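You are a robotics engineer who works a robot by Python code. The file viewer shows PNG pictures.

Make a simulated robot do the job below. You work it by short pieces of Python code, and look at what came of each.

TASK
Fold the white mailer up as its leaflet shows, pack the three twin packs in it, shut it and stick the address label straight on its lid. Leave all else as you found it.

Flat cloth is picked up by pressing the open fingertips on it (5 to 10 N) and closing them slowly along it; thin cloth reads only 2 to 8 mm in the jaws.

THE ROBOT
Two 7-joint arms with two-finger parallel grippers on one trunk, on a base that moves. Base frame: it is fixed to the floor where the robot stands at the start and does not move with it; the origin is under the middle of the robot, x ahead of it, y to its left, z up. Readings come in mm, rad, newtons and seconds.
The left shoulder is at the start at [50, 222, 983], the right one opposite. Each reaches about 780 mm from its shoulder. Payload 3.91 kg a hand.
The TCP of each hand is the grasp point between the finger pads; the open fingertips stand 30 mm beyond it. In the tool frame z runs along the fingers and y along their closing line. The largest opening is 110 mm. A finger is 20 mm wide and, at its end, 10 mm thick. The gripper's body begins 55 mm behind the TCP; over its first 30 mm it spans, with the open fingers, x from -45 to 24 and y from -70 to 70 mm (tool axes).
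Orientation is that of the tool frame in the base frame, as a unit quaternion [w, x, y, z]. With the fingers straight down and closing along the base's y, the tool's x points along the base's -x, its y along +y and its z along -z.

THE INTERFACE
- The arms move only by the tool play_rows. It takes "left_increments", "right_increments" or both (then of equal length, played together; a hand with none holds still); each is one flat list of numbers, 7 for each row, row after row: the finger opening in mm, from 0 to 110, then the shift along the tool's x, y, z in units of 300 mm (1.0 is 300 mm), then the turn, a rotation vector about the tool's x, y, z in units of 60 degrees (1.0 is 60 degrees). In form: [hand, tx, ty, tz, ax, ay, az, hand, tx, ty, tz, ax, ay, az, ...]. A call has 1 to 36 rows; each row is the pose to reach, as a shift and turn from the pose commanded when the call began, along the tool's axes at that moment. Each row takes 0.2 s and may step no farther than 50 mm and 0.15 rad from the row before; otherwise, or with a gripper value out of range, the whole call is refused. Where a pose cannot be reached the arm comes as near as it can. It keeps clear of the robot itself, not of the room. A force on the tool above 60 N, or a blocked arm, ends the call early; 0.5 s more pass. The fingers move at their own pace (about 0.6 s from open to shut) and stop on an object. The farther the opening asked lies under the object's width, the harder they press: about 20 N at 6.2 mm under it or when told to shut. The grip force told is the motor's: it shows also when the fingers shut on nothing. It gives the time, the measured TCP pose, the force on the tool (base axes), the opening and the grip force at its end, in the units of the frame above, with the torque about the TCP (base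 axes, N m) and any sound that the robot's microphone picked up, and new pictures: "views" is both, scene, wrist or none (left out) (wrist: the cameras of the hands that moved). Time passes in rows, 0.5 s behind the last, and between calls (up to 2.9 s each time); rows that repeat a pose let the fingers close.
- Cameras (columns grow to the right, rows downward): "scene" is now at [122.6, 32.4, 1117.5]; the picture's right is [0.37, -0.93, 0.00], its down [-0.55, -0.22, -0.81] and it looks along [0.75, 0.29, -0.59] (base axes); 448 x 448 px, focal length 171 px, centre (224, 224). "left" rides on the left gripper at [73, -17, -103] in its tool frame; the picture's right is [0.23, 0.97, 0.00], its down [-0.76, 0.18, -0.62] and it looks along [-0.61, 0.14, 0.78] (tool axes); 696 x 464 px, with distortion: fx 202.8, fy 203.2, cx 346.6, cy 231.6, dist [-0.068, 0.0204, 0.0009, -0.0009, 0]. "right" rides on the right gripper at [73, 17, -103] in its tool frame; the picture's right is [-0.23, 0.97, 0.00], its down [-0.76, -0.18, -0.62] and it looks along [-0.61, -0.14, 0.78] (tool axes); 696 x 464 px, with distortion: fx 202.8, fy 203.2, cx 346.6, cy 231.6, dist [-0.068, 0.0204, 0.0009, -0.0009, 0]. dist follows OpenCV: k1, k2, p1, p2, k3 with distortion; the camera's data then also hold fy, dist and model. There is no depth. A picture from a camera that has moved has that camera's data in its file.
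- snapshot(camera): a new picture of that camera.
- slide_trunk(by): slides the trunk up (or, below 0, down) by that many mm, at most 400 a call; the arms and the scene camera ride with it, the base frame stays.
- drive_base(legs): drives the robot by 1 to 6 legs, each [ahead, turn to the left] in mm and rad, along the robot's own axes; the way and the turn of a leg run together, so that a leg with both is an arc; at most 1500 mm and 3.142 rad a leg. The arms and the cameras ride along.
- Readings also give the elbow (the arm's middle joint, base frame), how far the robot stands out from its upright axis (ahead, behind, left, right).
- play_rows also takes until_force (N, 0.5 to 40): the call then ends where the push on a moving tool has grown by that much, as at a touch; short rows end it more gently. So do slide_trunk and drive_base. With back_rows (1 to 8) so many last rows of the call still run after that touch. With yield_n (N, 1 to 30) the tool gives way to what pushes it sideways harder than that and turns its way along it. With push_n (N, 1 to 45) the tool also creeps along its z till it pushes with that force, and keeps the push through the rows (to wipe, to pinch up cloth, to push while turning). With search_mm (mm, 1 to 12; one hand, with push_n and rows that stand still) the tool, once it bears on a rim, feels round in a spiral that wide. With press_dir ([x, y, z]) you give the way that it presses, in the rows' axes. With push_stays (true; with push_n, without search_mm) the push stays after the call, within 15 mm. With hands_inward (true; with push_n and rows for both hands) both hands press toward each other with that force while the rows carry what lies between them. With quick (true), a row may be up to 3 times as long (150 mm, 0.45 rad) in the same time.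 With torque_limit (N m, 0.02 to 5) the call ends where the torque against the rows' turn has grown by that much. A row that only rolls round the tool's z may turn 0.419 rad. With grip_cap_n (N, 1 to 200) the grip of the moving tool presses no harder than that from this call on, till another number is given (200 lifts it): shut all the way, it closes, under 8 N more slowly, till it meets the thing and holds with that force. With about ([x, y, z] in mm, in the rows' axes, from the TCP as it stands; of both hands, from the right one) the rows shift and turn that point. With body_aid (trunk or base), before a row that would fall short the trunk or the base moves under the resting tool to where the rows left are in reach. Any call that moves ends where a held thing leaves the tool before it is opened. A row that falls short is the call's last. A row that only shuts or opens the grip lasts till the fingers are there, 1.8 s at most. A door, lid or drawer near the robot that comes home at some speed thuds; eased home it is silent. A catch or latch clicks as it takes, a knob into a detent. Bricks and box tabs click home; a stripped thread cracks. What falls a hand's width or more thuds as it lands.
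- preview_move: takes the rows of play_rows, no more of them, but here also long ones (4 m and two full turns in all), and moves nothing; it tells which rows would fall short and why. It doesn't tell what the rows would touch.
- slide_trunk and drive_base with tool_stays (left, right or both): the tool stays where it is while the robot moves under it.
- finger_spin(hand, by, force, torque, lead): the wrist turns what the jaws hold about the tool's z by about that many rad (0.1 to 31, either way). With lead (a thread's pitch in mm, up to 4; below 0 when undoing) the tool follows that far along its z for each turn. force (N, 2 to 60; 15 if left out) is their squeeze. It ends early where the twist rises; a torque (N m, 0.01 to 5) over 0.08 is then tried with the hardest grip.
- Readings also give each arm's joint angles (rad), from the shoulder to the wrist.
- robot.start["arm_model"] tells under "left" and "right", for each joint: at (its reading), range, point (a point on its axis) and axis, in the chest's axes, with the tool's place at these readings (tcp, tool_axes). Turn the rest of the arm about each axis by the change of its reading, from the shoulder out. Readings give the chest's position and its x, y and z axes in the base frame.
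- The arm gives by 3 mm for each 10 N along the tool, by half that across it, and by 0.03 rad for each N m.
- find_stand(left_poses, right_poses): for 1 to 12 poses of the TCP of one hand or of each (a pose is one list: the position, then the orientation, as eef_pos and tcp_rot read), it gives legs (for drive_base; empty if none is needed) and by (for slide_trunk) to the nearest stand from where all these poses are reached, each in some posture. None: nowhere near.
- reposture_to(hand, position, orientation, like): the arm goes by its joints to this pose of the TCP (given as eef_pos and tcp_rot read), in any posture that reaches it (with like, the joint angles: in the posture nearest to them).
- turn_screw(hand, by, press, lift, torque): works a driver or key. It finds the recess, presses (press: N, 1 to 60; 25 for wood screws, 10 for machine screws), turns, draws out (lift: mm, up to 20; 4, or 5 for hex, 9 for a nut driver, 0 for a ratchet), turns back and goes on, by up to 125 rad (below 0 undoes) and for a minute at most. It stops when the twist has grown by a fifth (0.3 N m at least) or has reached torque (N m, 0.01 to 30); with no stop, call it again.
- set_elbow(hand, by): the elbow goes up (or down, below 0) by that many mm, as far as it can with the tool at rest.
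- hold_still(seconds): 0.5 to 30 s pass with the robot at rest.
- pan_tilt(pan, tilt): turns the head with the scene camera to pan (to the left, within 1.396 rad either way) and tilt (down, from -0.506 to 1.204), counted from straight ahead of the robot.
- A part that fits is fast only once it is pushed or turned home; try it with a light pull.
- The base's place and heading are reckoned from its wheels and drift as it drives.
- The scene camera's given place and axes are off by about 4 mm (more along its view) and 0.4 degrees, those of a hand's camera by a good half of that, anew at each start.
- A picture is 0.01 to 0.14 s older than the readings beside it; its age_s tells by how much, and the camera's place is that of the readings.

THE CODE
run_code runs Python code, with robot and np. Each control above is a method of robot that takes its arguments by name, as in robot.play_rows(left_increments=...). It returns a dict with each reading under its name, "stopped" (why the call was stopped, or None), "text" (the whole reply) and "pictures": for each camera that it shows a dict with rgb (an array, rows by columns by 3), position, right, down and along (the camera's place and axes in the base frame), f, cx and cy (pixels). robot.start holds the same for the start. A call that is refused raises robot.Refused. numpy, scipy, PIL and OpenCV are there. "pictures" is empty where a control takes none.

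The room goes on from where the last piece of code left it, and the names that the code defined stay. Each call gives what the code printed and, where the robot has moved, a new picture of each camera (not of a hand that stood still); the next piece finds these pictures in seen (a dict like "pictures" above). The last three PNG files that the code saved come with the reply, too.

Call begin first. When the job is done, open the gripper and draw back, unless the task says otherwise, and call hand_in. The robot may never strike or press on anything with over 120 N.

Request:
begin()

```text
The code runs in /workdir/runs/start0.
clock: 0.0
left_eef_pos: [381.5, 348.9, 1008.7]
left_tcp_rot: [0.001, -0.001, 1.0, 0.001]
left_contact_force: [-0.2, -0.5, 1.0]
left_ft_torque: [0.02, -0.02, 0.02]
left_gripper_width: 110.0
left_grasp_force: 0.1
left_joint angles: [-0.29, 2.201, 0.583, 1.702, 2.197, -1.682, 0.445]
left_elbow: [118.0, 457.6, 1153.9]
right_eef_pos: [395.1, -81.7, 1038.1]
right_tcp_rot: [0.001, -0.001, 1.0, 0.0]
right_contact_force: [-0.4, -0.1, 0.0]
right_ft_torque: [0.02, 0.01, 0.01]
right_gripper_width: 110.1
right_grasp_force: 0.1
right_joint angles: [1.972, 0.412, -1.274, 1.555, -1.173, 2.011, -1.854]
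right_elbow: [306.1, -325.4, 1098.8]
trunk travel left (down, up): [-225.0, 257.0]
robot x, y, heading: [-2.4, -2.7, 0.001]
stands out: [440.0, 293.0, 529.0, 392.0]
chest position: [0.1, 0.8, 981.5]
chest axes: [[1.0, 0.0, 0.0], [0.0, 1.0, 0.0], [0.0, 0.0, 1.0]]
head pan, tilt: [0.374, 0.632]
at 0 s; pictures: scene, right, left
```

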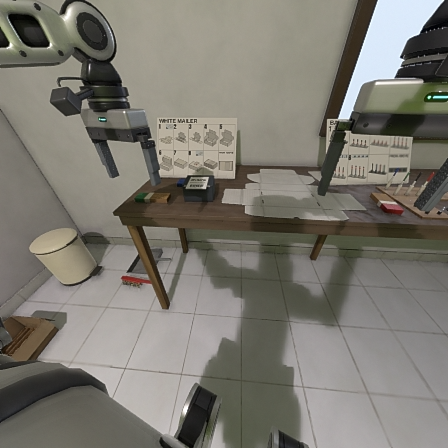

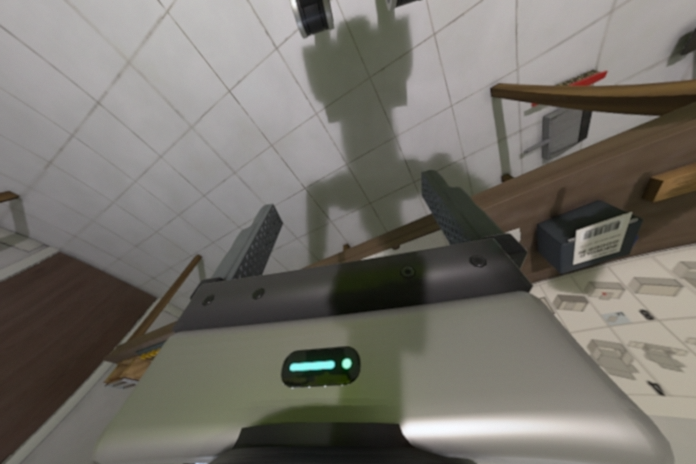

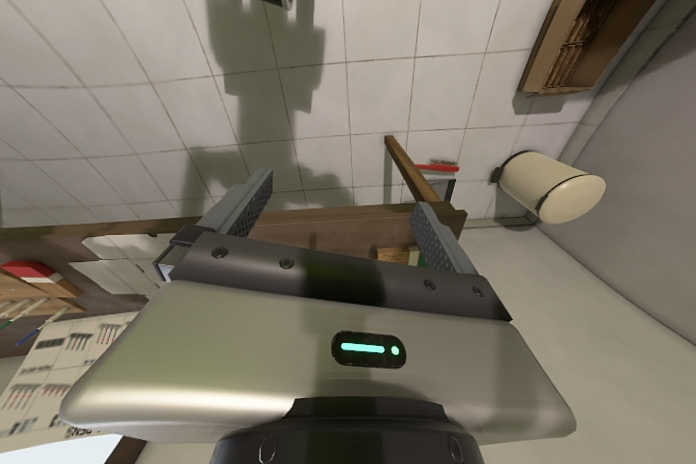

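```python
import numpy as np, os
from PIL import Image
print(os.getcwd(), os.listdir('.'))
s=robot.start
print(s.keys())
for k,v in s.items():
    if k not in('pictures','text'): print(k,v)
for c,p in s['pictures'].items():
    print(c,{k:v for k,v in p.items() if k!='rgb'})
im=Image.fromarray(s['pictures']['scene']['rgb'])
im.crop((100,100,448,260)).resize((348*4,160*4),Image.LANCZOS).save('a.png')
```

```text
/workdir/runs/start0 ['now.json', '.link', '.new', '.mark', '.shown', 'printed.txt', 'pics']
dict_keys(['stopped', 'text', 'clock', 'left_eef_pos', 'left_tcp_rot', 'left_contact_force', 'left_ft_torque', 'left_gripper_width', 'left_grasp_force', 'left_joint angles', 'left_elbow', 'right_eef_pos', 'right_tcp_rot', 'right_contact_force', 'right_ft_torque', 'right_gripper_width', 'right_grasp_force', 'right_joint angles', 'right_elbow', 'trunk travel left (down, up)', 'robot x, y, heading', 'stands out', 'chest position', 'chest axes', 'head pan, tilt', 'pictures', 'arm_model'])
stopped None
clock 0.0
left_eef_pos [381.5, 348.9, 1008.7]
left_tcp_rot [0.001, -0.001, 1.0, 0.001]
left_contact_force [-0.2, -0.5, 1.0]
left_ft_torque [0.02, -0.02, 0.02]
left_gripper_width 110.0
left_grasp_force 0.1
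left_joint angles [-0.29, 2.201, 0.583, 1.702, 2.197, -1.682, 0.445]
left_elbow [118.0, 457.6, 1153.9]
right_eef_pos [395.1, -81.7, 1038.1]
right_tcp_rot [0.001, -0.001, 1.0, 0.0]
right_contact_force [-0.4, -0.1, 0.0]
right_ft_torque [0.02, 0.01, 0.01]
right_gripper_width 110.1
right_grasp_force 0.1
right_joint angles [1.972, 0.412, -1.274, 1.555, -1.173, 2.011, -1.854]
right_elbow [306.1, -325.4, 1098.8]
trunk travel left (down, up) [-225.0, 257.0]
robot x, y, heading [-2.4, -2.7, 0.001]
stands out [440.0, 293.0, 529.0, 392.0]
chest position [0.1, 0.8, 981.5]
chest axes [[1.0, 0.0, 0.0], [0.0, 1.0, 0.0], [0.0, 0.0, 1.0]]
head pan, tilt [0.374, 0.632]
arm_model {'left': {'at': [-0.28972, 2.19999, 0.58224, 1.70152, 2.19807, -1.6832, 0.44436], 'range': [[-1.15192, 2.96706], [-0.40143, 2.56563], [-2.56563, 2.56563], [0.03491, 2.51327], [-2.86234, 2.86234], [-2.00713, 2.00713], [-3.00197, 3.00197]], 'point': [[50.0, 157.8, 0.0], [50.0, 222.2, 0.0], [65.0, 294.4, 50.4], [118.6, 456.4, 171.6], [207.1, 432.3, 193.6], [382.9, 348.8, 215.6], [382.9, 348.8, 160.6]], 'axis': [[0.0, -1.0, 0.0], [0.9583, 0.0, -0.2857], [-0.1682, -0.8085, -0.564], [0.334, 0.4916, -0.8042], [-0.8976, 0.4263, -0.1123], [-0.4289, -0.9033, -0.0004], [-0.0003, -0.0003, 1.0]], 'slides': [False, False, False, False, False, False, False], 'tcp': [382.9, 348.9, 25.6], 'tool_axes': [[-1.0, -0.0011, -0.0003], [-0.0011, 1.0, 0.0003], [0.0003, 0.0003, -1.0]]}, 'right': {'at': [1.9717, 0.41225, -1.27339, 1.55474, -1.17269, 2.00992, -1.85267], 'range': [[-1.15192, 2.96706], [-0.40143, 2.56563], [-2.56563, 2.56563], [0.03491, 2.51327], [-2.86234, 2.86234], [-2.00713, 2.00713], [-3.00197, 3.00197]], 'point': [[50.0, -157.8, 0.0], [50.0, -222.2, 0.0], [125.3, -258.0, 31.9], [305.8, -323.9, 114.8], [345.8, -252.1, 161.0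], [395.2, -81.8, 244.2], [395.1, -81.9, 189.2]], 'axis': [[0.0, -1.0, 0.0], [0.3903, 0.0, -0.9207], [0.8436, -0.4006, 0.3576], [-0.4812, -0.2685, 0.8345], [0.2519, 0.8694, 0.425], [-0.9605, 0.2782, 0.0001], [-0.0002, -0.0002, -1.0]], 'slides': [False, False, False, False, False, False, False], 'tcp': [395.1, -81.9, 54.2], 'tool_axes': [[-1.0, 0.0001, 0.0002], [0.0001, 1.0, -0.0002], [-0.0002, -0.0002, -1.0]]}}
scene {'position': array([ 122.6,   32.4, 1117.5]), 'right': array([ 0.3655, -0.9308,  0.    ]), 'down': array([-0.5497, -0.2159, -0.807 ]), 'along': array([ 0.7511,  0.295 , -0.5906]), 'f': 170.6, 'cx': 224.0, 'cy': 224.0, 'age_s': 0.037}
right {'position': array([ 323.5,  -64.8, 1140.5]), 'right': array([ 2.287e-01,  9.735e-01, -4.000e-04]), 'down': array([ 0.7609, -0.1784,  0.6239]), 'along': array([ 0.6073, -0.143 , -0.7815]), 'f': 202.8, 'cx': 346.6, 'cy': 231.6, 'fy': 203.2, 'dist': array([-0.068 ,  0.0204,  0.0009, -0.0009,  0.    ]), 'model': 'radial', 'age_s': 0.02}
left {'position': array([ 311.3,  331. , 1113.2]), 'right': array([-2.280e-01,  9.737e-01,  4.000e-04]), 'down': array([0.7607, 0.1778, 0.6242]), 'along': array([ 0.6077,  0.1426, -0.7812]), 'f': 202.8, 'cx': 346.6, 'cy': 231.6, 'fy': 203.2, 'dist': array([-0.068 ,  0.0204,  0.0009, -0.0009,  0.    ]), 'model': 'radial', 'age_s': 0.043}
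at 0 s; pictures: a.png
```

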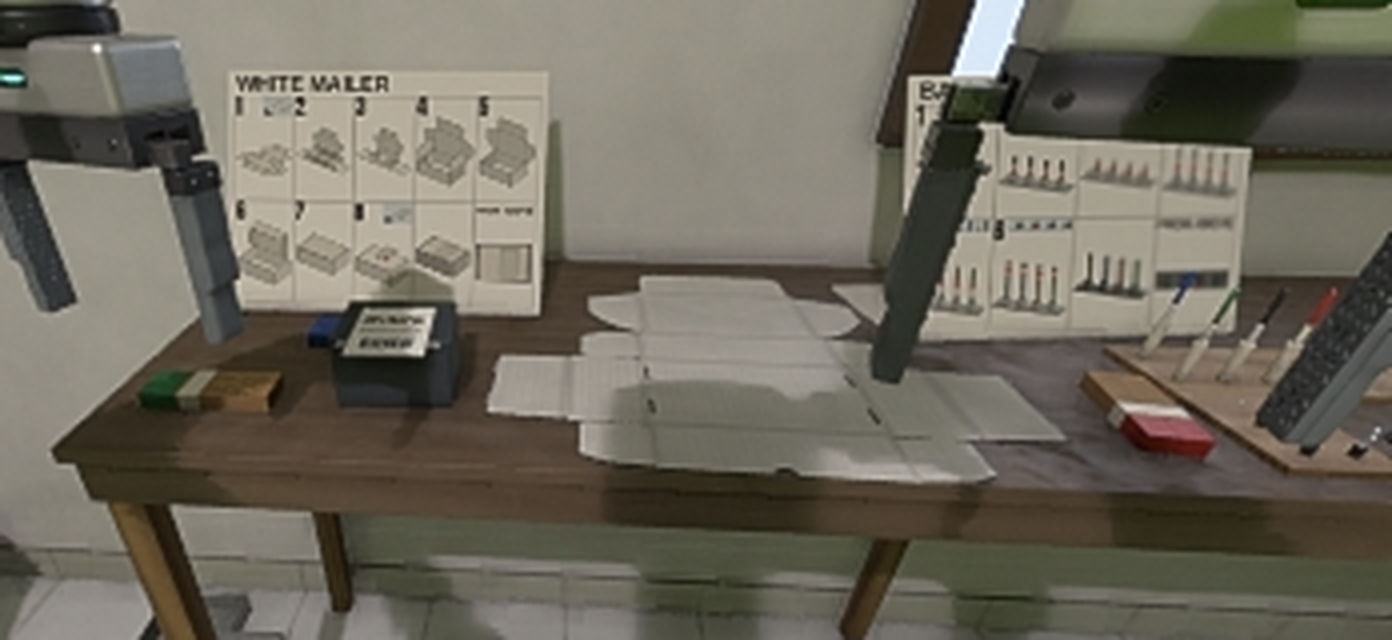

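```python
lib = r'''
import numpy as np, cv2
from PIL import Image, ImageDraw
from scipy.spatial.transform import Rotation as Rot, Slerp
np.set_printoptions(precision=3, suppress=True, linewidth=160)
def q2R(q): return Rot.from_quat([q[1],q[2],q[3],q[0]]).as_matrix()
def R2q(R):
    x,y,z,w=Rot.from_matrix(R).as_quat(); return [float(w),float(x),float(y),float(z)]
def unit(v):
    v=np.array(v,float); return v/np.linalg.norm(v)
def rot(axis,deg): return Rot.from_rotvec(unit(axis)*np.radians(deg)).as_matrix()
def Rzy(z,y):
    z=unit(z); y=np.array(y,float); y=unit(y-z*(y@z)); return np.column_stack([np.cross(y,z),y,z])
def Rzx(z,x):
    z=unit(z); x=np.array(x,float); x=unit(x-z*(x@z)); return np.column_stack([x,np.cross(z,x),z])
def Kof(p): return np.array([[p['f'],0,p['cx']],[0,p.get('fy',p['f']),p['cy']],[0,0,1.]])
def Rof(p): return np.column_stack([p['right'],p['down'],p['along']])
def ray(p,u,v):
    d=p.get('dist',np.zeros(5))
    n=cv2.undistortPointsIter(np.array([[[u,v]]],float),Kof(p),np.array(d,float),None,None,(cv2.TERM_CRITERIA_COUNT|cv2.TERM_CRITERIA_EPS,50,1e-9))[0,0]
    return unit(Rof(p)@np.array([n[0],n[1],1.]))
def onz(p,u,v,z):
    r=ray(p,u,v); o=np.array(p['position']); return o+r*(z-o[2])/r[2]
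def onplane(p,u,v,pt,n):
    r=ray(p,u,v); o=np.array(p['position']); n=np.array(n,float); return o+r*((np.array(pt)-o)@n)/(r@n)
def proj(p,X):
    X=np.array(X,float); sh=X.shape; X=X.reshape(-1,3)
    c=(X-p['position'])@Rof(p)
    z=np.maximum(c[:,2],1e-3)
    x=c[:,0]/z; y=c[:,1]/z
    k1,k2,p1,p2,k3=p.get('dist',np.zeros(5))
    r2=x*x+y*y; f=1+k1*r2+k2*r2*r2+k3*r2**3
    xd=x*f+2*p1*x*y+p2*(r2+2*x*x); yd=y*f+p1*(r2+2*y*y)+2*p2*x*y
    return np.stack([xd*p['f']+p['cx'],yd*p.get('fy',p['f'])+p['cy']],-1).reshape(sh[:-1]+(2,))
def tri(obs):
    A=np.zeros((3,3)); b=np.zeros(3); L=[]
    for p,u,v in obs:
        r=ray(p,u,v); M=np.eye(3)-np.outer(r,r); A+=M; b+=M@p['position']; L.append((M,p['position']))
    X=np.linalg.solve(A,b)
    return X,[round(float(np.linalg.norm(M@(X-o))),1) for M,o in L]
def crop(p,box,s,fn,grid=True,flip=False):
    im=Image.fromarray(p['rgb']).crop(box); w,h=im.size
    im=im.resize((int(w*s),int(h*s)),Image.BICUBIC)
    if grid:
        d=ImageDraw.Draw(im); st=10 if s>=5 else 20
        for u in range((box[0]//st+1)*st,box[2],st):
            x=(u-box[0]+.5)*s; d.line([(x,0),(x,6)],fill=(255,255,0)); d.text((x-8,7),str(u),fill=(255,255,0))
        for v in range((box[1]//st+1)*st,box[3],st):
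            y=(v-box[1]+.5)*s; d.line([(0,y),(6,y)],fill=(255,255,0)); d.text((8,y-5),str(v),fill=(255,255,0))
    if flip: im=im.rotate(180)
    im.save(fn); return im
def planeview(p,o,eu,ev,w,h,s):
    U,V=np.meshgrid(np.arange(int(w*s))/s,np.arange(int(h*s))/s)
    X=np.array(o,float)+U[...,None]*np.array(eu,float)+V[...,None]*np.array(ev,float)
    uv=proj(p,X).astype(np.float32)
    return cv2.remap(p['rgb'],uv[...,0],uv[...,1],cv2.INTER_CUBIC)
def topview(p,z,x0,x1,y0,y1,s,fn=None,st=20,gain=None):
    # picture: up = +x, right = -y
    a=planeview(p,[x1,y1,z],[0,-1,0],[-1,0,0],y1-y0,x1-x0,s)
    if gain is not None: a=np.clip((a.astype(float)-gain[0])*255/(gain[1]-gain[0]),0,255).astype(np.uint8)
    im=Image.fromarray(a); d=ImageDraw.Draw(im)
    for y in range(int(np.ceil(y0/st))*st,int(y1),st):
        u=(y1-y)*s; d.line([(u,0),(u,7)],fill=(255,255,0)); d.text((u-9,8),str(y),fill=(255,255,0))
        for x in range(int(np.ceil(x0/st))*st,int(x1),st):
            v=(x1-x)*s; d.point([(u,v),(u+1,v),(u,v+1),(u-1,v),(u,v-1)],fill=(255,0,0))
    for x in range(int(np.ceil(x0/st))*st,int(x1),st):
        v=(x1-x)*s; d.line([(0,v),(7,v)],fill=(255,255,0)); d.text((9,v-5),str(x),fill=(255,255,0))
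    if fn: im.save(fn)
    return im
'''
open('lib.py','w').write(lib); exec(lib)
p=s['pictures']['scene']
print('foot',onz(p,165,308,0))
f=onz(p,165,308,0)
for z in (700,750,800): print(z,onz(p,113,213,z),onz(p,448,224,z),onz(p,155,178,z),onz(p,448,170,z))
pl=s['pictures']['left']; pr=s['pictures']['right']
print(tri([(p,113,213),(pl,467,211)]))
```

```text
foot [523.059 609.956   0.   ]
700 [547.982 741.358 700.   ] [ 992.808 -623.012  700.   ] [963.739 849.127 700.   ] [ 1872.773 -1037.4     700.   ]
750 [497.038 656.453 750.   ] [ 888.592 -544.519  750.   ] [863.003 751.315 750.   ] [1663.171 -909.281  750.   ]
800 [446.094 571.548 800.   ] [ 784.375 -466.027  800.   ] [762.268 653.504 800.   ] [1453.57  -781.161  800.   ]
(array([469.237, 615.657, 775.174]), [2.9, 2.9])
at 0 s; pictures: none, as the robot has not moved
```

```python
topview(p,775,400,1300,-600,800,0.9,'a.png',st=100)
r=robot.pan_tilt(pan=-0.4,tilt=0.6); Image.fromarray(r['pictures']['scene']['rgb']).resize((896,896),Image.BICUBIC).save('b.png'); pA=r['pictures']['scene']
r=robot.pan_tilt(pan=0.3,tilt=0.6); print(r['text'])
```

```text
clock: 3.0
left_eef_pos: [381.5, 348.9, 1008.7]
left_tcp_rot: [0.001, -0.001, 1.0, 0.001]
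left_contact_force: [-0.3, -0.6, 0.9]
left_ft_torque: [0.02, -0.02, 0.02]
left_gripper_width: 110.0
left_grasp_force: 0.1
left_joint angles: [-0.29, 2.201, 0.583, 1.702, 2.197, -1.682, 0.445]
left_elbow: [118.0, 457.6, 1153.9]
right_eef_pos: [395.1, -81.7, 1038.1]
right_tcp_rot: [0.001, -0.001, 1.0, 0.0]
right_contact_force: [0.3, -0.5, -0.1]
right_ft_torque: [-0.02, -0.01, 0.01]
right_gripper_width: 110.1
right_grasp_force: 0.0
right_joint angles: [1.972, 0.412, -1.274, 1.555, -1.173, 2.011, -1.854]
right_elbow: [306.1, -325.4, 1098.8]
trunk travel left (down, up): [-225.0, 257.0]
robot x, y, heading: [-2.4, -2.7, 0.001]
stands out: [440.0, 293.0, 529.0, 392.0]
chest position: [0.1, 0.8, 981.5]
chest axes: [[1.0, 0.0, 0.0], [0.0, 1.0, 0.0], [0.0, 0.0, 1.0]]
head pan, tilt: [0.3, 0.602]
at 3 s; pictures: scene, a.png, b.png
```

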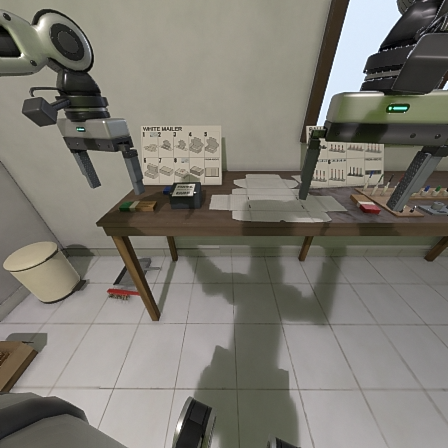

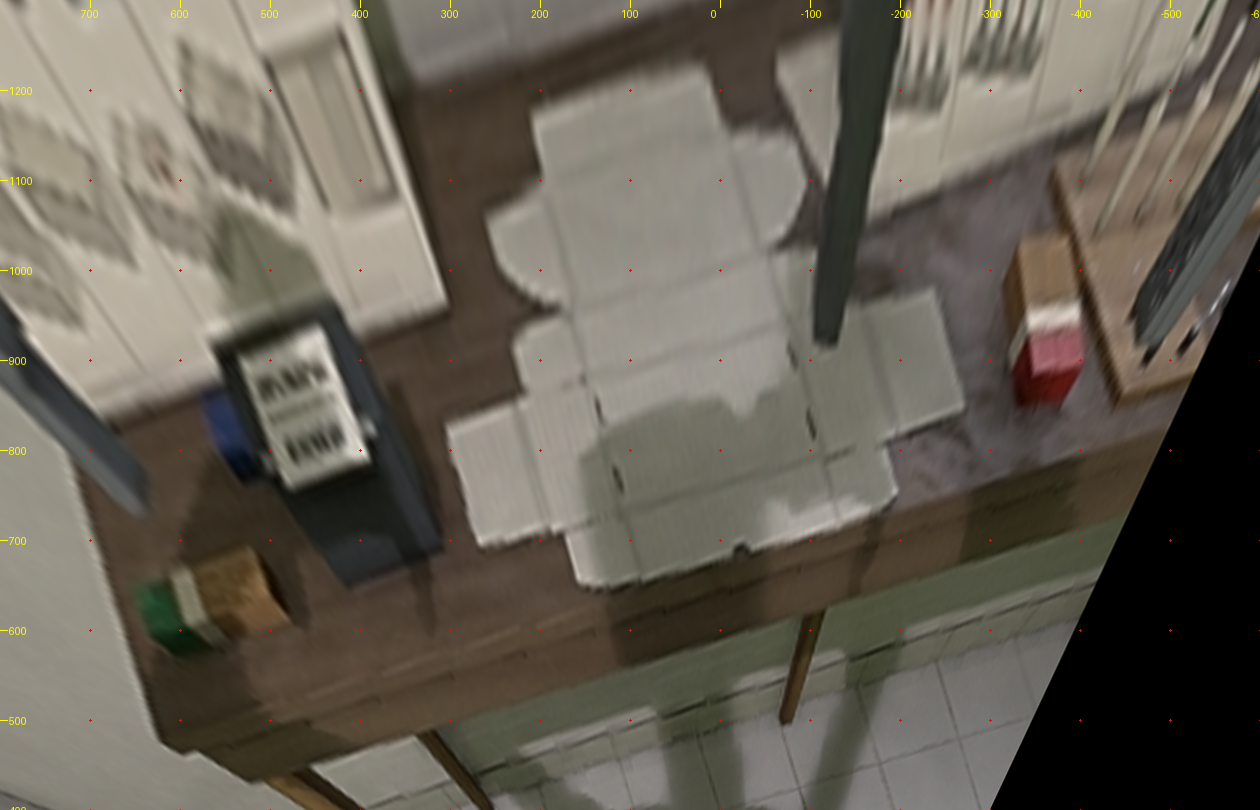

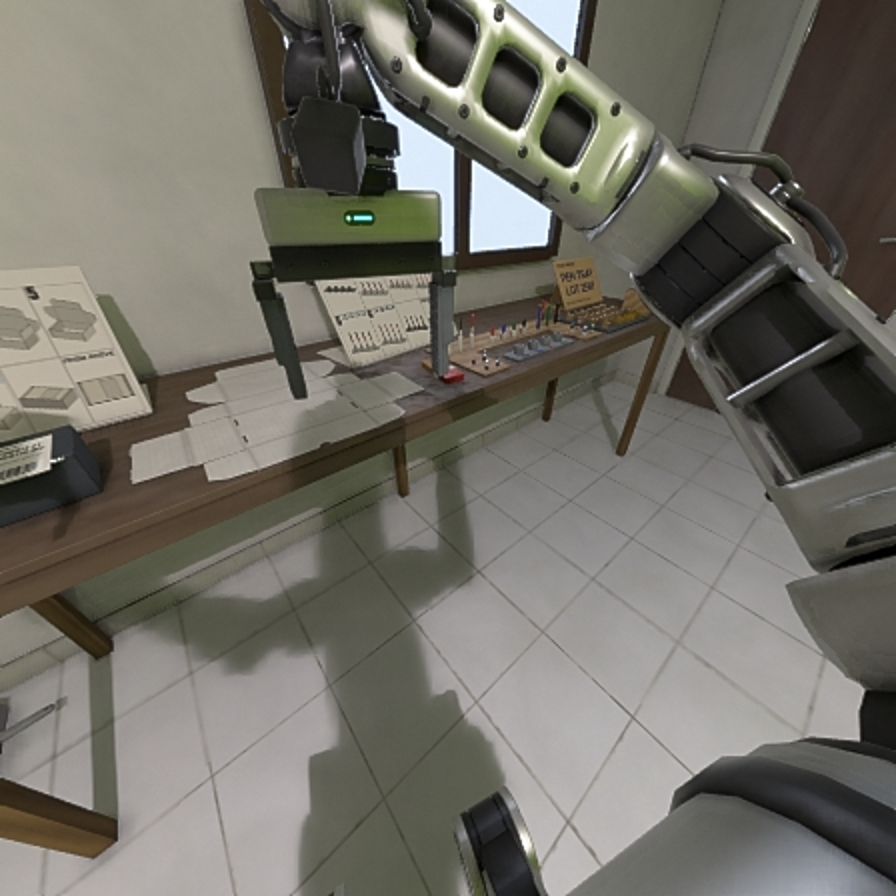

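```python
r=robot.drive_base(legs=[[0,0.30],[230,0]]); print(r['text'])
r=robot.pan_tilt(pan=0.0,tilt=0.6)
```

```text
clock: 5.9
left_eef_pos: [476.1, 514.7, 1007.9]
left_tcp_rot: [0.001, -0.154, 0.988, 0.0]
left_contact_force: [0.6, 1.0, -0.4]
left_ft_torque: [0.01, -0.01, 0.04]
left_gripper_width: 110.0
left_grasp_force: 0.0
left_joint angles: [-0.29, 2.201, 0.581, 1.702, 2.197, -1.682, 0.445]
left_elbow: [192.4, 536.1, 1153.5]
right_eef_pos: [616.9, 108.8, 1036.7]
right_tcp_rot: [0.0, -0.154, 0.988, 0.0]
right_contact_force: [-0.1, 0.0, -0.7]
right_ft_torque: [0.02, -0.04, 0.01]
right_gripper_width: 110.1
right_grasp_force: 0.0
right_joint angles: [1.97, 0.412, -1.272, 1.555, -1.173, 2.011, -1.852]
right_elbow: [602.3, -146.5, 1099.2]
trunk travel left (down, up): [-225.0, 257.0]
robot x, y, heading: [215.4, 67.4, 0.31]
stands out: [440.0, 293.0, 529.0, 392.0]
chest position: [215.0, 66.8, 983.5]
chest axes: [[0.9533, 0.3021, -0.0002], [-0.3021, 0.9533, 0.0], [0.0002, 0.0001, 1.0]]
head pan, tilt: [0.3, 0.602]
at 7 s; pictures: scene, right, left
```

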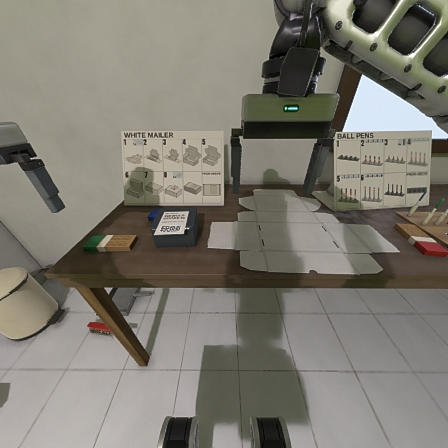

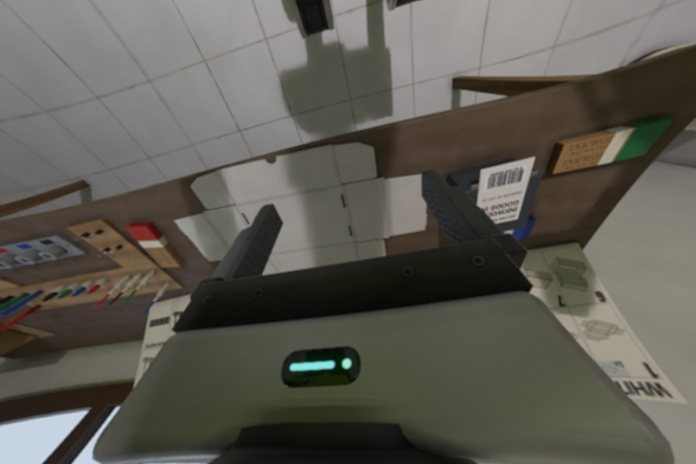

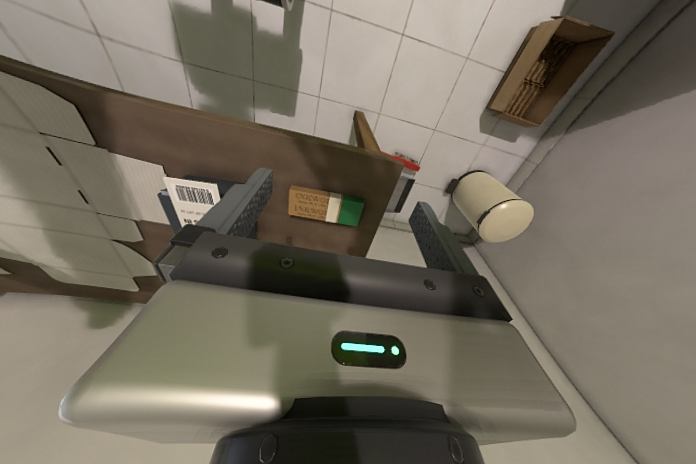

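```python
lib2 = r'''
HEAD=0.30
RW=rot([0,0,1],np.degrees(HEAD))   # work -> base
def toW(v): return RW.T@np.array(v,float)
def picW(p):
    q=dict(p)
    for k in('position','right','down','along'): q[k]=toW(p[k])
    return q
class S: pass
st=S(); st.r=None; st.cmd={}; st.grip={'left':110.,'right':110.}; st.pics={}
def upd(r):
    if 'left_eef_pos' in r: st.r=r
    for c,p in r.get('pictures',{}).items(): st.pics[c]=picW(p)
    return r
def pos(h): return toW(st.r[h+'_eef_pos'])
def ori(h): return RW.T@q2R(st.r[h+'_tcp_rot'])
def frc(h): return toW(st.r[h+'_contact_force'])
def sync(h=None):
    for k in ([h] if h else ['left','right']): st.cmd[k]=(pos(k),ori(k))
def rep(hs=('left','right')):
    r=st.r
    if isinstance(hs,str): hs=[hs]
    for h in hs:
        R=ori(h)
        print(h[0].upper(),'p',pos(h).round(1),'z',R[:,2].round(2),'y',R[:,1].round(2),'F',frc(h).round(1),'w',r[h+'_gripper_width'],'g',r[h+'_grasp_force'],'elb',toW(r[h+'_elbow']).round(0))
    ex=[l for l in r['text'].split('\n') if not any(l.startswith(k) for k in('left_','right_','clock','trunk travel','robot x','stands','chest','head pan'))]
    if ex or r['stopped']: print('   >>',r['stopped'],'|',' ; '.join(ex))
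def snap(c):
    r=robot.snapshot(camera=c); upd(r); return st.pics[c]
def interp(p0,R0,p1,R1,step=40,astep=0.13,nmin=1):
    rv=Rot.from_matrix(R0.T@R1).as_rotvec()
    n=int(max(nmin,np.ceil(np.linalg.norm(p1-p0)/step-1e-9),np.ceil(np.linalg.norm(rv)/astep-1e-9)))
    return [(p0+(p1-p0)*(i+1)/n, R0@Rot.from_rotvec(rv*(i+1)/n).as_matrix()) for i in range(n)]
def mkrows(h,poses,grips):
    p0,R0=st.cmd[h]; out=[]
    for (p,R),g in zip(poses,grips):
        out+=[float(g)]+[float(x) for x in R0.T@(p-p0)/300]+[float(x) for x in Rot.from_matrix(R0.T@R).as_rotvec()/(np.pi/3)]
    return out
def expand(h,wps,step=40,astep=0.13):
    p,R=st.cmd[h]; g=st.grip[h]; P=[];G=[]
    for w in wps:
        p1=p if w[0] is None else np.array(w[0],float)
        R1=R if len(w)<2 or w[1] is None else w[1]
        g1=g if len(w)<3 or w[2] is None else w[2]
        seg=interp(p,R,p1,R1,step,astep); P+=seg; G+=[g1]*len(seg); p,R,g=p1,R1,g1
    return P,G
def play(L=None,Rr=None,quiet=False,**kw):
    D={h:v for h,v in(('left',L),('right',Rr)) if v is not None}
    n=max(len(v[0]) for v in D.values())
    for h,(P,G) in list(D.items()): D[h]=(P+[P[-1]]*(n-len(P)),G+[G[-1]]*(n-len(G)))
    for i in range(0,n,36):
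        a={h+'_increments':mkrows(h,P[i:i+36],G[i:i+36]) for h,(P,G) in D.items()}
        r=upd(robot.play_rows(**a,**kw)); bad=False
        for h,(P,G) in D.items():
            k=min(i+36,n)-1
            st.cmd[h]=P[k]; st.grip[h]=G[k]
            e=np.linalg.norm(pos(h)-P[k][0]); ea=np.linalg.norm(Rot.from_matrix(ori(h).T@P[k][1]).as_rotvec())
            if r['stopped'] or kw.get('push_n') or kw.get('yield_n'): sync(h)
            elif e>10 or ea>0.08: print('!! off target',h,round(e,1),round(ea,3)); sync(h); bad=True
        if r['stopped'] or bad: break
    if not quiet or r['stopped'] or bad: rep(list(D))
    return not (r['stopped'] or bad)
def path(h,wps,step=40,astep=0.13,**kw):
    E=expand(h,wps,step,astep)
    return play(E,None,**kw) if h=='left' else play(None,E,**kw)
def go(h,p=None,R=None,g=None,**kw): return path(h,[(p,R,g)],**kw)
def rel(h,d,R=None,g=None,**kw): return go(h,st.cmd[h][0]+np.array(d,float),R,g,**kw)
def both(wl,wr,step=40,astep=0.13,**kw): return play(expand('left',wl,step,astep),expand('right',wr,step,astep),**kw)
def grip(h,g,**kw): return path(h,[(None,None,g),(None,None,g)],**kw)
def prev(h,wps):
    p,R=st.cmd[h]; P=[]
    for w in wps:
        p=p if w[0] is None else np.array(w[0],float); R=R if len(w)<2 or w[1] is None else w[1]; P.append((p,R))
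    r=robot.preview_move(**{h+'_increments':mkrows(h,P,[st.grip[h]]*len(P))}); print(r['text']); return r
def repost(h,p,R,like=None):
    kw={} if like is None else {'like':[float(x) for x in like]}
    r=upd(robot.reposture_to(hand=h,position=[float(x) for x in RW@np.array(p,float)],orientation=R2q(RW@R),**kw)); sync(h); rep(h); print(st.r[h+'_joint angles'])
def base():
    x,y,t=st.r['robot x, y, heading']; v=toW([x,y,0]); return np.array([v[0],v[1],t-HEAD,st.r['chest position'][2]])
def drive(legs,**kw):
    r=upd(robot.drive_base(legs=legs,**kw)); sync(); print('base',base(),r['stopped']); return r
def trunk(by,**kw):
    r=upd(robot.slide_trunk(by=by,**kw)); sync(); print('base',base(),r['stopped'],r['trunk travel left (down, up)']); return r
def head(pan,tilt):
    r=upd(robot.pan_tilt(pan=pan,tilt=tilt)); return st.pics['scene']
DOWN=np.diag([-1.,1,-1])
'''
open('lib2.py','w').write(lib2); exec(lib2)
upd(r); sync(); rep(); print(base())
p1=st.pics['scene']; p0=picW(s['pictures']['scene'])
for nm,a,b in [('leafTL',(157,117.5),(121.5,131)),('leafTR',(237,118),(223.5,131)),('leafBR',(235,179),(224,205.5)),('tablecorner',(113,213),(46,272)),('flapL',(222,202.5),(208,249)),('flapR',(366.5,210),(400,252))]:
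    print(nm,tri([(p0,*a),(p1,*b)]))
topview(p1,775,560,1200,-800,520,1,'a.png',st=50)
```

```text
L p [ 607.5  351.1 1008. ] z [ 0. -0. -1.] y [-0.01  1.   -0.  ] F [-0.8 -0.1 -0.2] w 110.0 g 0.0 elb [ 344.  457. 1153.]
R p [ 622.9  -79.9 1037.1] z [ 0.  0. -1.] y [-0.01  1.    0.  ] F [-0.1  0.1 -0.1] w 110.1 g 0.0 elb [ 535. -322. 1099.]
[226.992   0.858   0.006 983.3  ]
leafTL (array([1112.475,  407.556, 1042.444]), [0.2, 0.2])
leafTR (array([1107.546,    5.57 , 1043.059]), [1.6, 1.6])
leafBR (array([988.772,   2.834, 779.976]), [1.8, 1.8])
tablecorner (array([647.641, 462.554, 766.005]), [2.1, 2.1])
flapL (array([708.484,  46.708, 793.675]), [0.9, 0.9])
flapR (array([ 715.145, -499.707,  779.553]), [0.9, 0.9])
at 7 s; pictures: a.png
```

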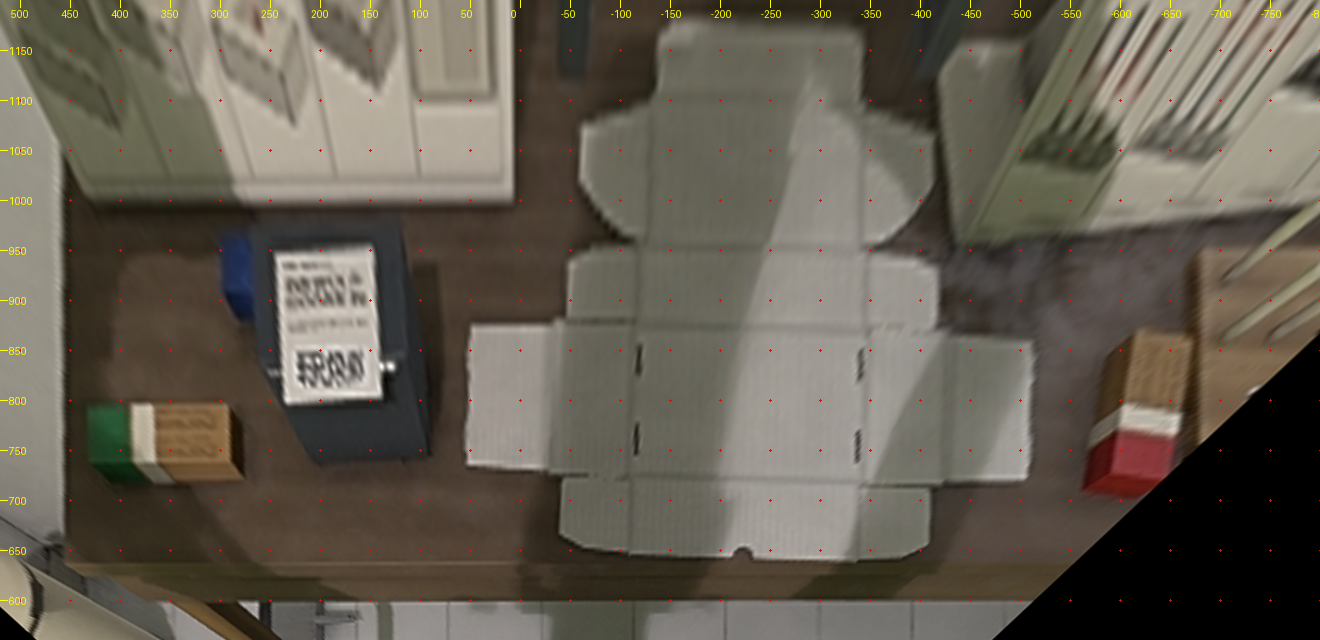

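```python
drive([[110,0]])
def pitchR(deg,yaw=0):  # tool z 'deg' below horizontal, pointing ahead, camera under/behind
    a=np.radians(deg); return rot([0,0,1],yaw)@Rzy([np.cos(a),0,-np.sin(a)],[0,1,0])
CAM={'left':np.array([73,-17,-103.]),'right':np.array([73,17,-103.])}
R=pitchR(45)
cam=np.array([880,250,1075.]); P=cam-R@CAM['left']; print(P)
prev('left',[([800,300,1060],pitchR(70)),(P,R)])
```

```text
base [332.212   2.957   0.005 983.1  ] None
[1004.451  267.    1053.787]
every row is in reach
at 8 s; pictures: scene, right, left
```

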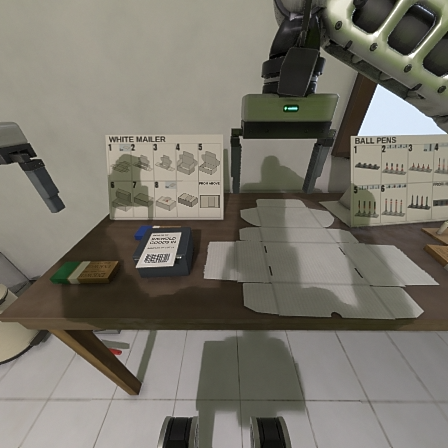

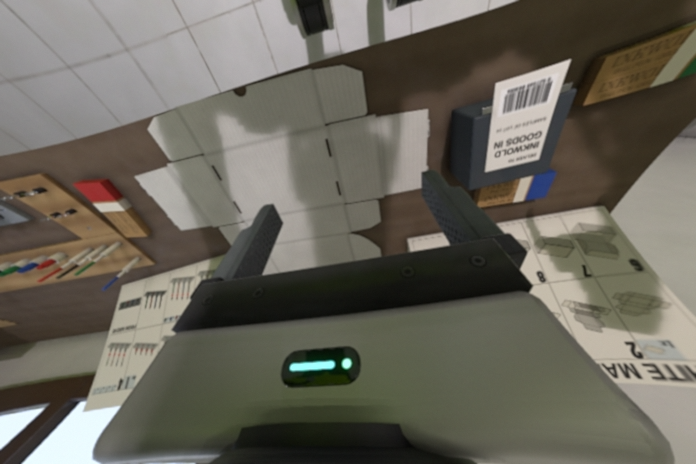

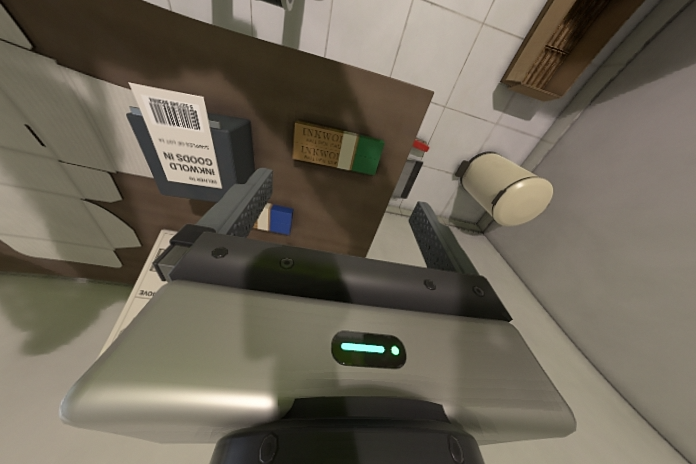

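```python
path('left',[([800,300,1060],pitchR(70)),(P+[0,40,0],R)])
pL=snap('left')
LO=np.array([1110,412,1046.]); LV=unit([989-1110,0,778-1044]); LU=np.array([0,-1.,0])
Image.fromarray(planeview(pL,LO,LU,LV,415,300,3)).save('a.png')
```

```text
L p [1003.3  306.7 1055.5] z [ 0.7   0.   -0.71] y [-0.  1.  0.] F [-0.7  0.3  0.2] w 110.0 g 0.0 elb [ 594.  374. 1127.]
   >> None | left joints allow a turn about the tool's z of: [3.316, -2.618]
at 11 s; pictures: scene, left, a.png
```

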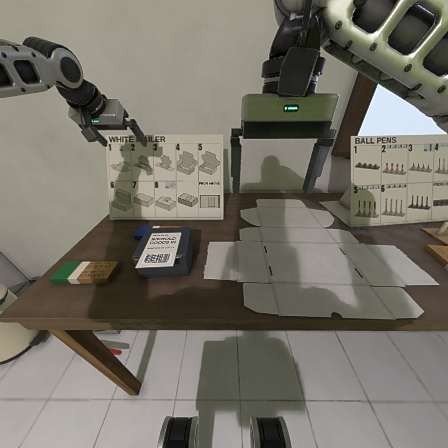

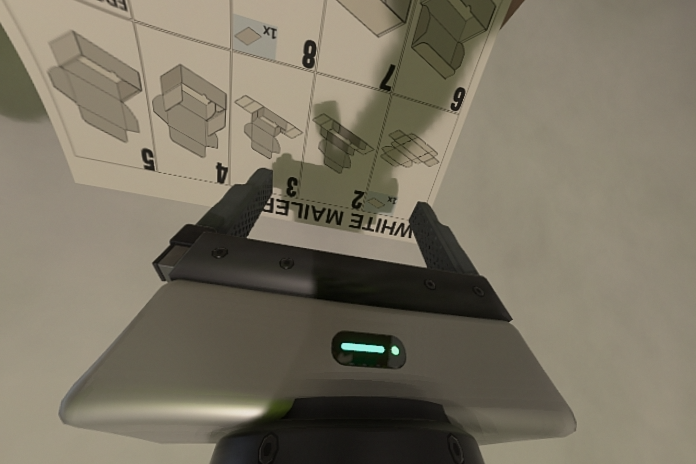

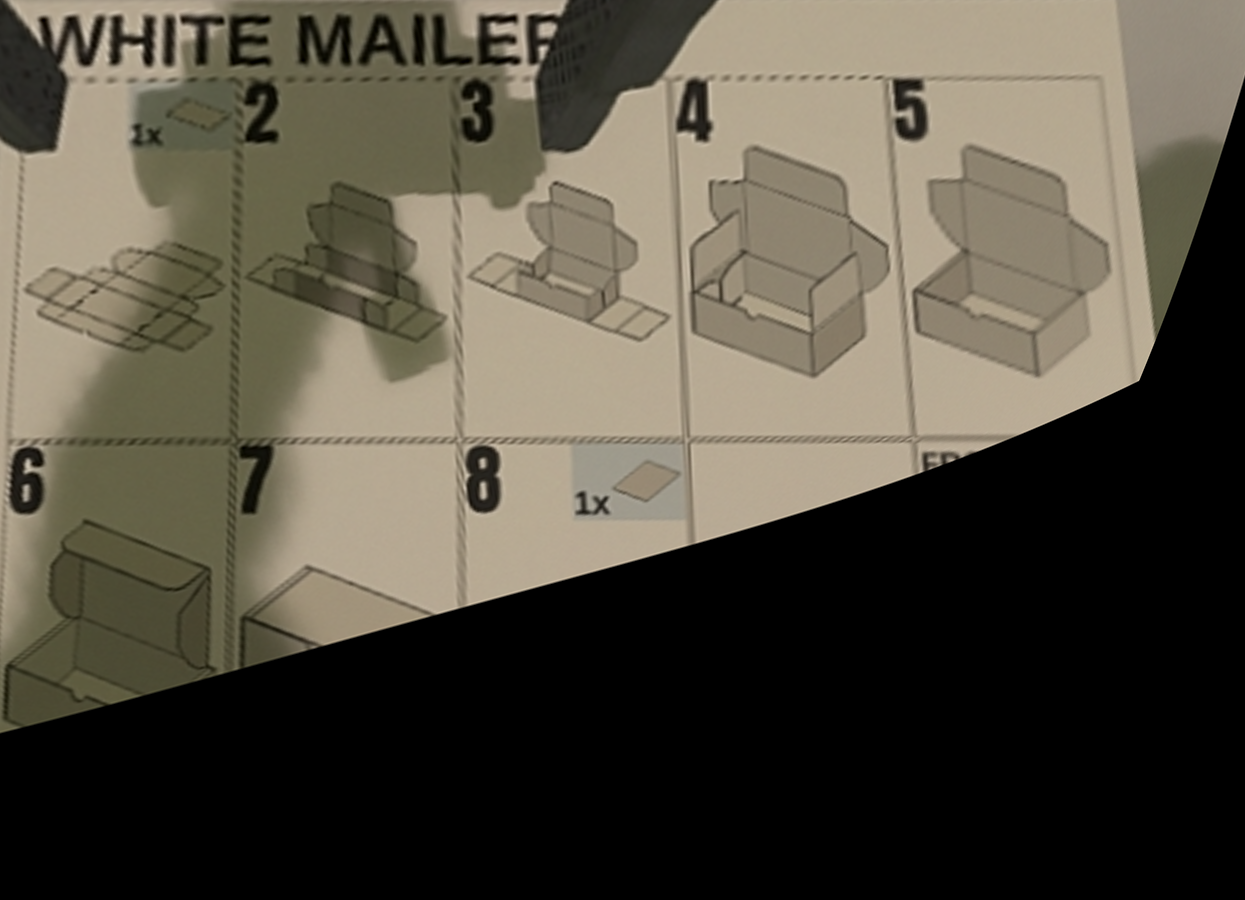

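```python
R=pitchR(55)
cam=np.array([855,270,985.]); P=cam-R@CAM['left']; print(P)
path('left',[([960,290,1030],R),(P,R)])
pL2=snap('left')
Image.fromarray(planeview(pL2,LO+LV*130,LU,LV,415,170,3.3)).save('a.png')
rel('left',[0,-130,0])
pL3=snap('left')
Image.fromarray(planeview(pL3,LO+LV*130+LU*130,LU,LV,285,170,5)).save('b.png')
```

```text
[973.876 287.    942.498]
L p [972.2 288.  941.7] z [ 0.58  0.   -0.82] y [0. 1. 0.] F [ 0.1  0.4 -0.1] w 110.0 g 0.1 elb [ 592.  394. 1105.]
   >> None | left joints allow a turn about the tool's z of: [3.491, -2.443]
!! off target left 54.6 0.004
L p [971.7 211.6 942.5] z [ 0.57  0.   -0.82] y [-0.  1.  0.] F [-0.6  0.9  0. ] w 110.0 g 0.1 elb [ 619.  373. 1084.]
   >> None | left hand out of reach, approached as far as the arm can: row 3 (row 3: joint 1, 2 at its end (1 is at the shoulder); short by 23.0 mm and 0.0 rad) ; left joints allow a turn about the tool's z of: [3.665, -2.269]
at 14 s; pictures: scene, left, a.png, b.png
```

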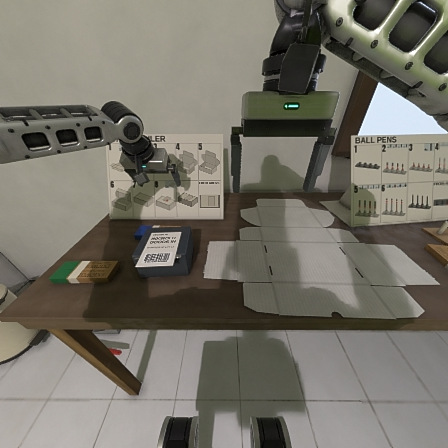

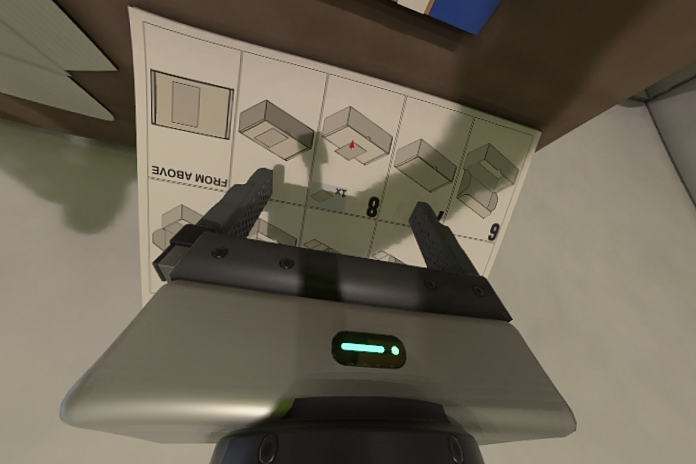

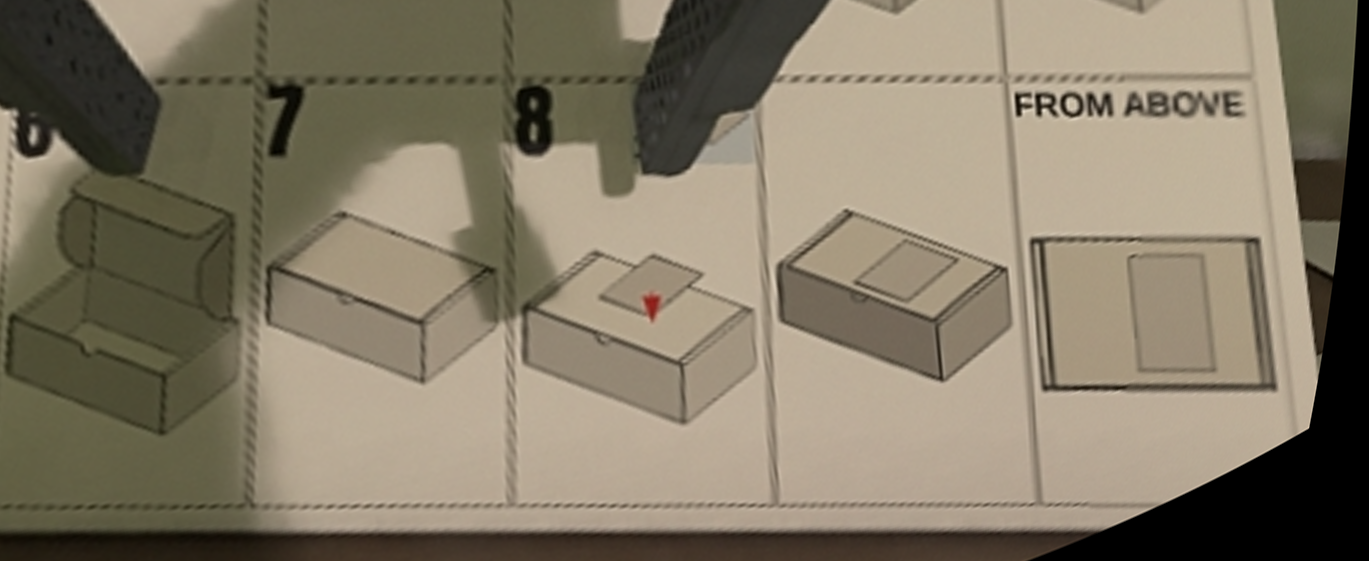

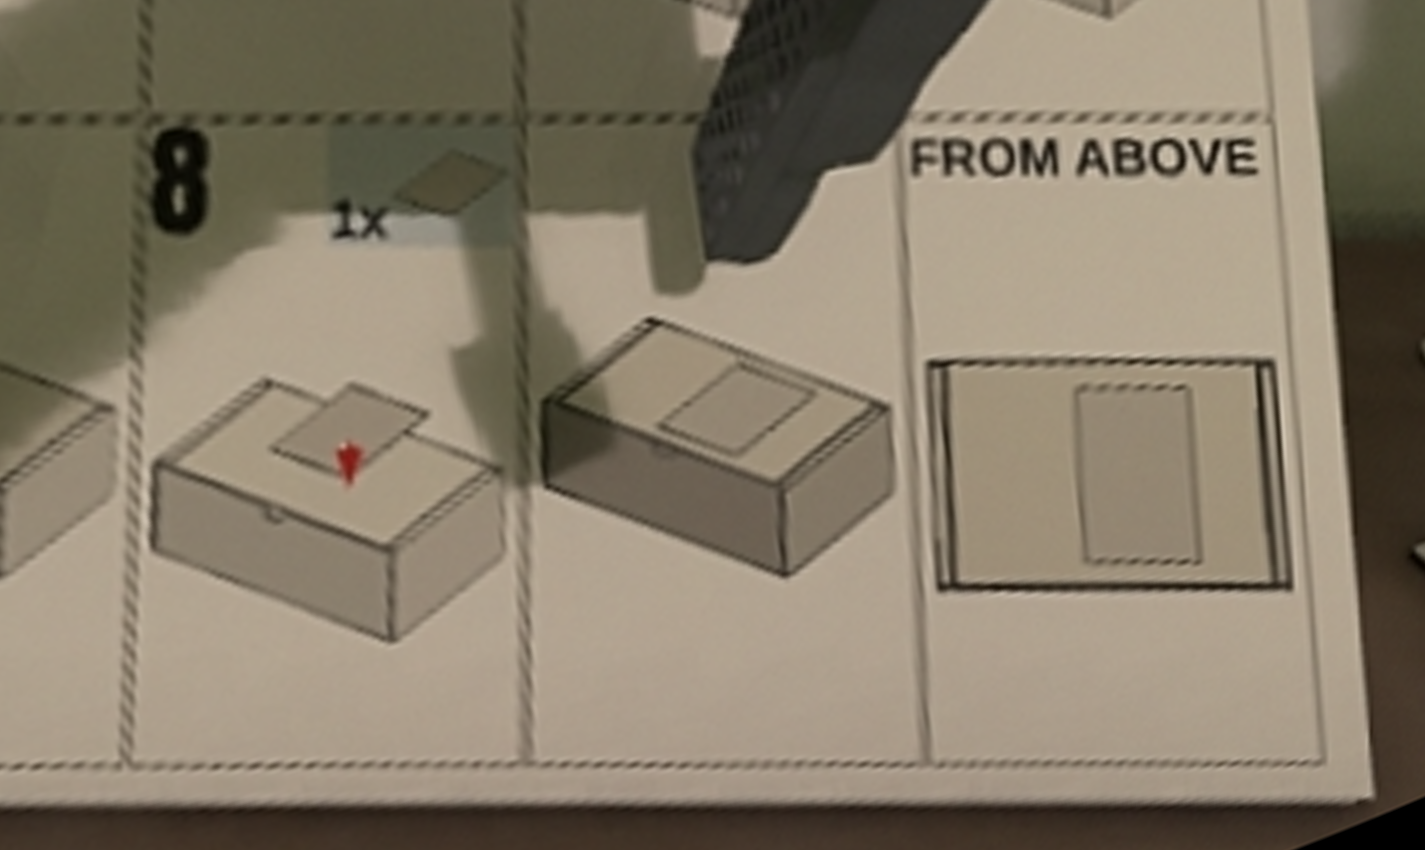

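```python
path('left',[([930,280,1010],None),([760,280,1020],pitchR(80))])
lib3 = r'''
from scipy.optimize import least_squares
AM={h:{k:np.array(v,float) for k,v in robot.start['arm_model'][h].items()} for h in('left','right')}
def fk(h,q,chain=False):
    m=AM[h]; R=np.eye(3); t=np.zeros(3); pts=[]; axs=[]
    for i in range(7):
        a=m['axis'][i]/np.linalg.norm(m['axis'][i]); c=m['point'][i]
        pts.append(R@c+t); axs.append(R@a)
        Ri=Rot.from_rotvec(a*(q[i]-m['at'][i])).as_matrix()
        t=t+R@(c-Ri@c); R=R@Ri
    p=R@m['tcp']+t; Rt=R@m['tool_axes'].T
    return (p,Rt,np.array(pts),np.array(axs)) if chain else (p,Rt)
def chest():
    return toW(st.r['chest position']), RW.T@np.array(st.r['chest axes']).T
def fkW(h,q,ch=None):
    c,C=ch or chest(); p,R,pts,ax=fk(h,q,True); return c+C@p,C@R,c+pts@C.T
def ik(h,p,R,q0,ch=None,w=3.0):
    c,C=ch or chest(); pl=C.T@(np.array(p,float)-c); Rl=C.T@R
    lo,hi=AM[h]['range'].T; mid=(lo+hi)/2; q=np.clip(np.array(q0,float),lo+.01,hi-.01)
    for it in range(80):
        pp,RR,pts,ax=fk(h,q,True)
        e=np.r_[(pl-pp)/300,Rot.from_matrix(Rl@RR.T).as_rotvec()]
        J=np.vstack([np.cross(ax,pp-pts).T/300,ax.T])
        Jp=J.T@np.linalg.inv(J@J.T+1e-3*np.eye(6))
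        x=(q-mid)/((hi-lo)/2); g=-np.sign(x)*np.abs(x)**5*0.15*(it<60)
        dq=Jp@e+(np.eye(7)-Jp@J)@g*w
        dq*=min(1,0.3/(np.abs(dq).max()+1e-9)); q=np.clip(q+dq,lo+.005,hi-.005)
    pp,RR=fk(h,q); err=np.linalg.norm(pl-pp)+300*np.linalg.norm(Rot.from_matrix(Rl@RR.T).as_rotvec())
    return q,err,float(np.minimum(q-lo,hi-q).min())
def iks(h,p,R,n=14,ch=None,show=True):
    rng=np.random.default_rng(0); lo,hi=AM[h]['range'].T; out=[]
    for i in range(n):
        q,e,m=ik(h,p,R,lo+(hi-lo)*(0.1+0.8*rng.random(7)),ch)
        if e<2 and not any(np.abs(q-o[0]).max()<0.4 for o in out): out.append((q,m))
    out.sort(key=lambda o:-o[1])
    if show:
        for q,m in out: print('  ',q.round(2),'margin',round(m,2),'elbow',fkW(h,q,ch)[2][3].round(0))
    return out
def J(h): return np.array(st.r[h+'_joint angles'])
'''
open('lib3.py','w').write(lib3); exec(lib3)
for h in('left','right'):
    p_,R_,pts=fkW(h,J(h)); print(J(h),p_,pos(h),np.abs(R_-ori(h)).max()); print(pts)
for h,y in(('left',100),('right',-100)):
    print(h); iks(h,[800,y,850],DOWN)
```

```text
L p [ 758.8  287.6 1019.8] z [ 0.17 -0.01 -0.99] y [ 0.    1.   -0.01] F [-0.  -1.1  0.2] w 110.0 g 0.1 elb [ 511.  456. 1114.]
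   >> None | left joints allow a turn about the tool's z of: [3.665, -2.618]
[-0.747  2.176  1.244  1.71   1.963 -1.733  0.712] [ 758.482  286.598 1020.264] [ 758.784  287.61  1019.8  ] 0.0016116707679036165
[[ 383.78   159.125  982.8  ]
 [ 383.383  223.524  982.8  ]
 [ 417.454  297.176 1020.117]
 [ 512.33   458.336 1114.098]
 [ 587.259  413.879 1150.239]
 [ 725.854  287.855 1207.437]
 [ 735.296  287.466 1153.255]]
[ 1.97   0.412 -1.272  1.555 -1.173  2.011 -1.852] [ 730.256  -78.454 1036.733] [ 729.452  -78.263 1037.6  ] 0.0009040411819866796
[[ 385.724 -156.47   982.8  ]
 [ 386.12  -220.869  982.8  ]
 [ 461.702 -256.184 1014.575]
 [ 642.747 -320.928 1097.198]
 [ 682.286 -248.889 1143.423]
 [ 730.565  -78.32  1226.732]
 [ 730.405  -78.43  1171.733]]
left
   [ 1.83  0.48 -1.74  1.59 -1.34  1.52 -2.06] margin 0.48 elbow [ 648.  345. 1050.]
   [ 1.79  0.48 -1.68  1.59  1.76 -1.56  1.09] margin 0.45 elbow [ 649.  346. 1039.]
right
   [ 1.83  0.5  -1.74  1.61 -1.35  1.52 -2.05] margin 0.48 elbow [ 649. -346. 1049.]
   [ 1.79  0.51 -1.68  1.61  1.76 -1.56  1.09] margin 0.45 elbow [ 650. -347. 1039.]
at 16 s; pictures: scene, left
```

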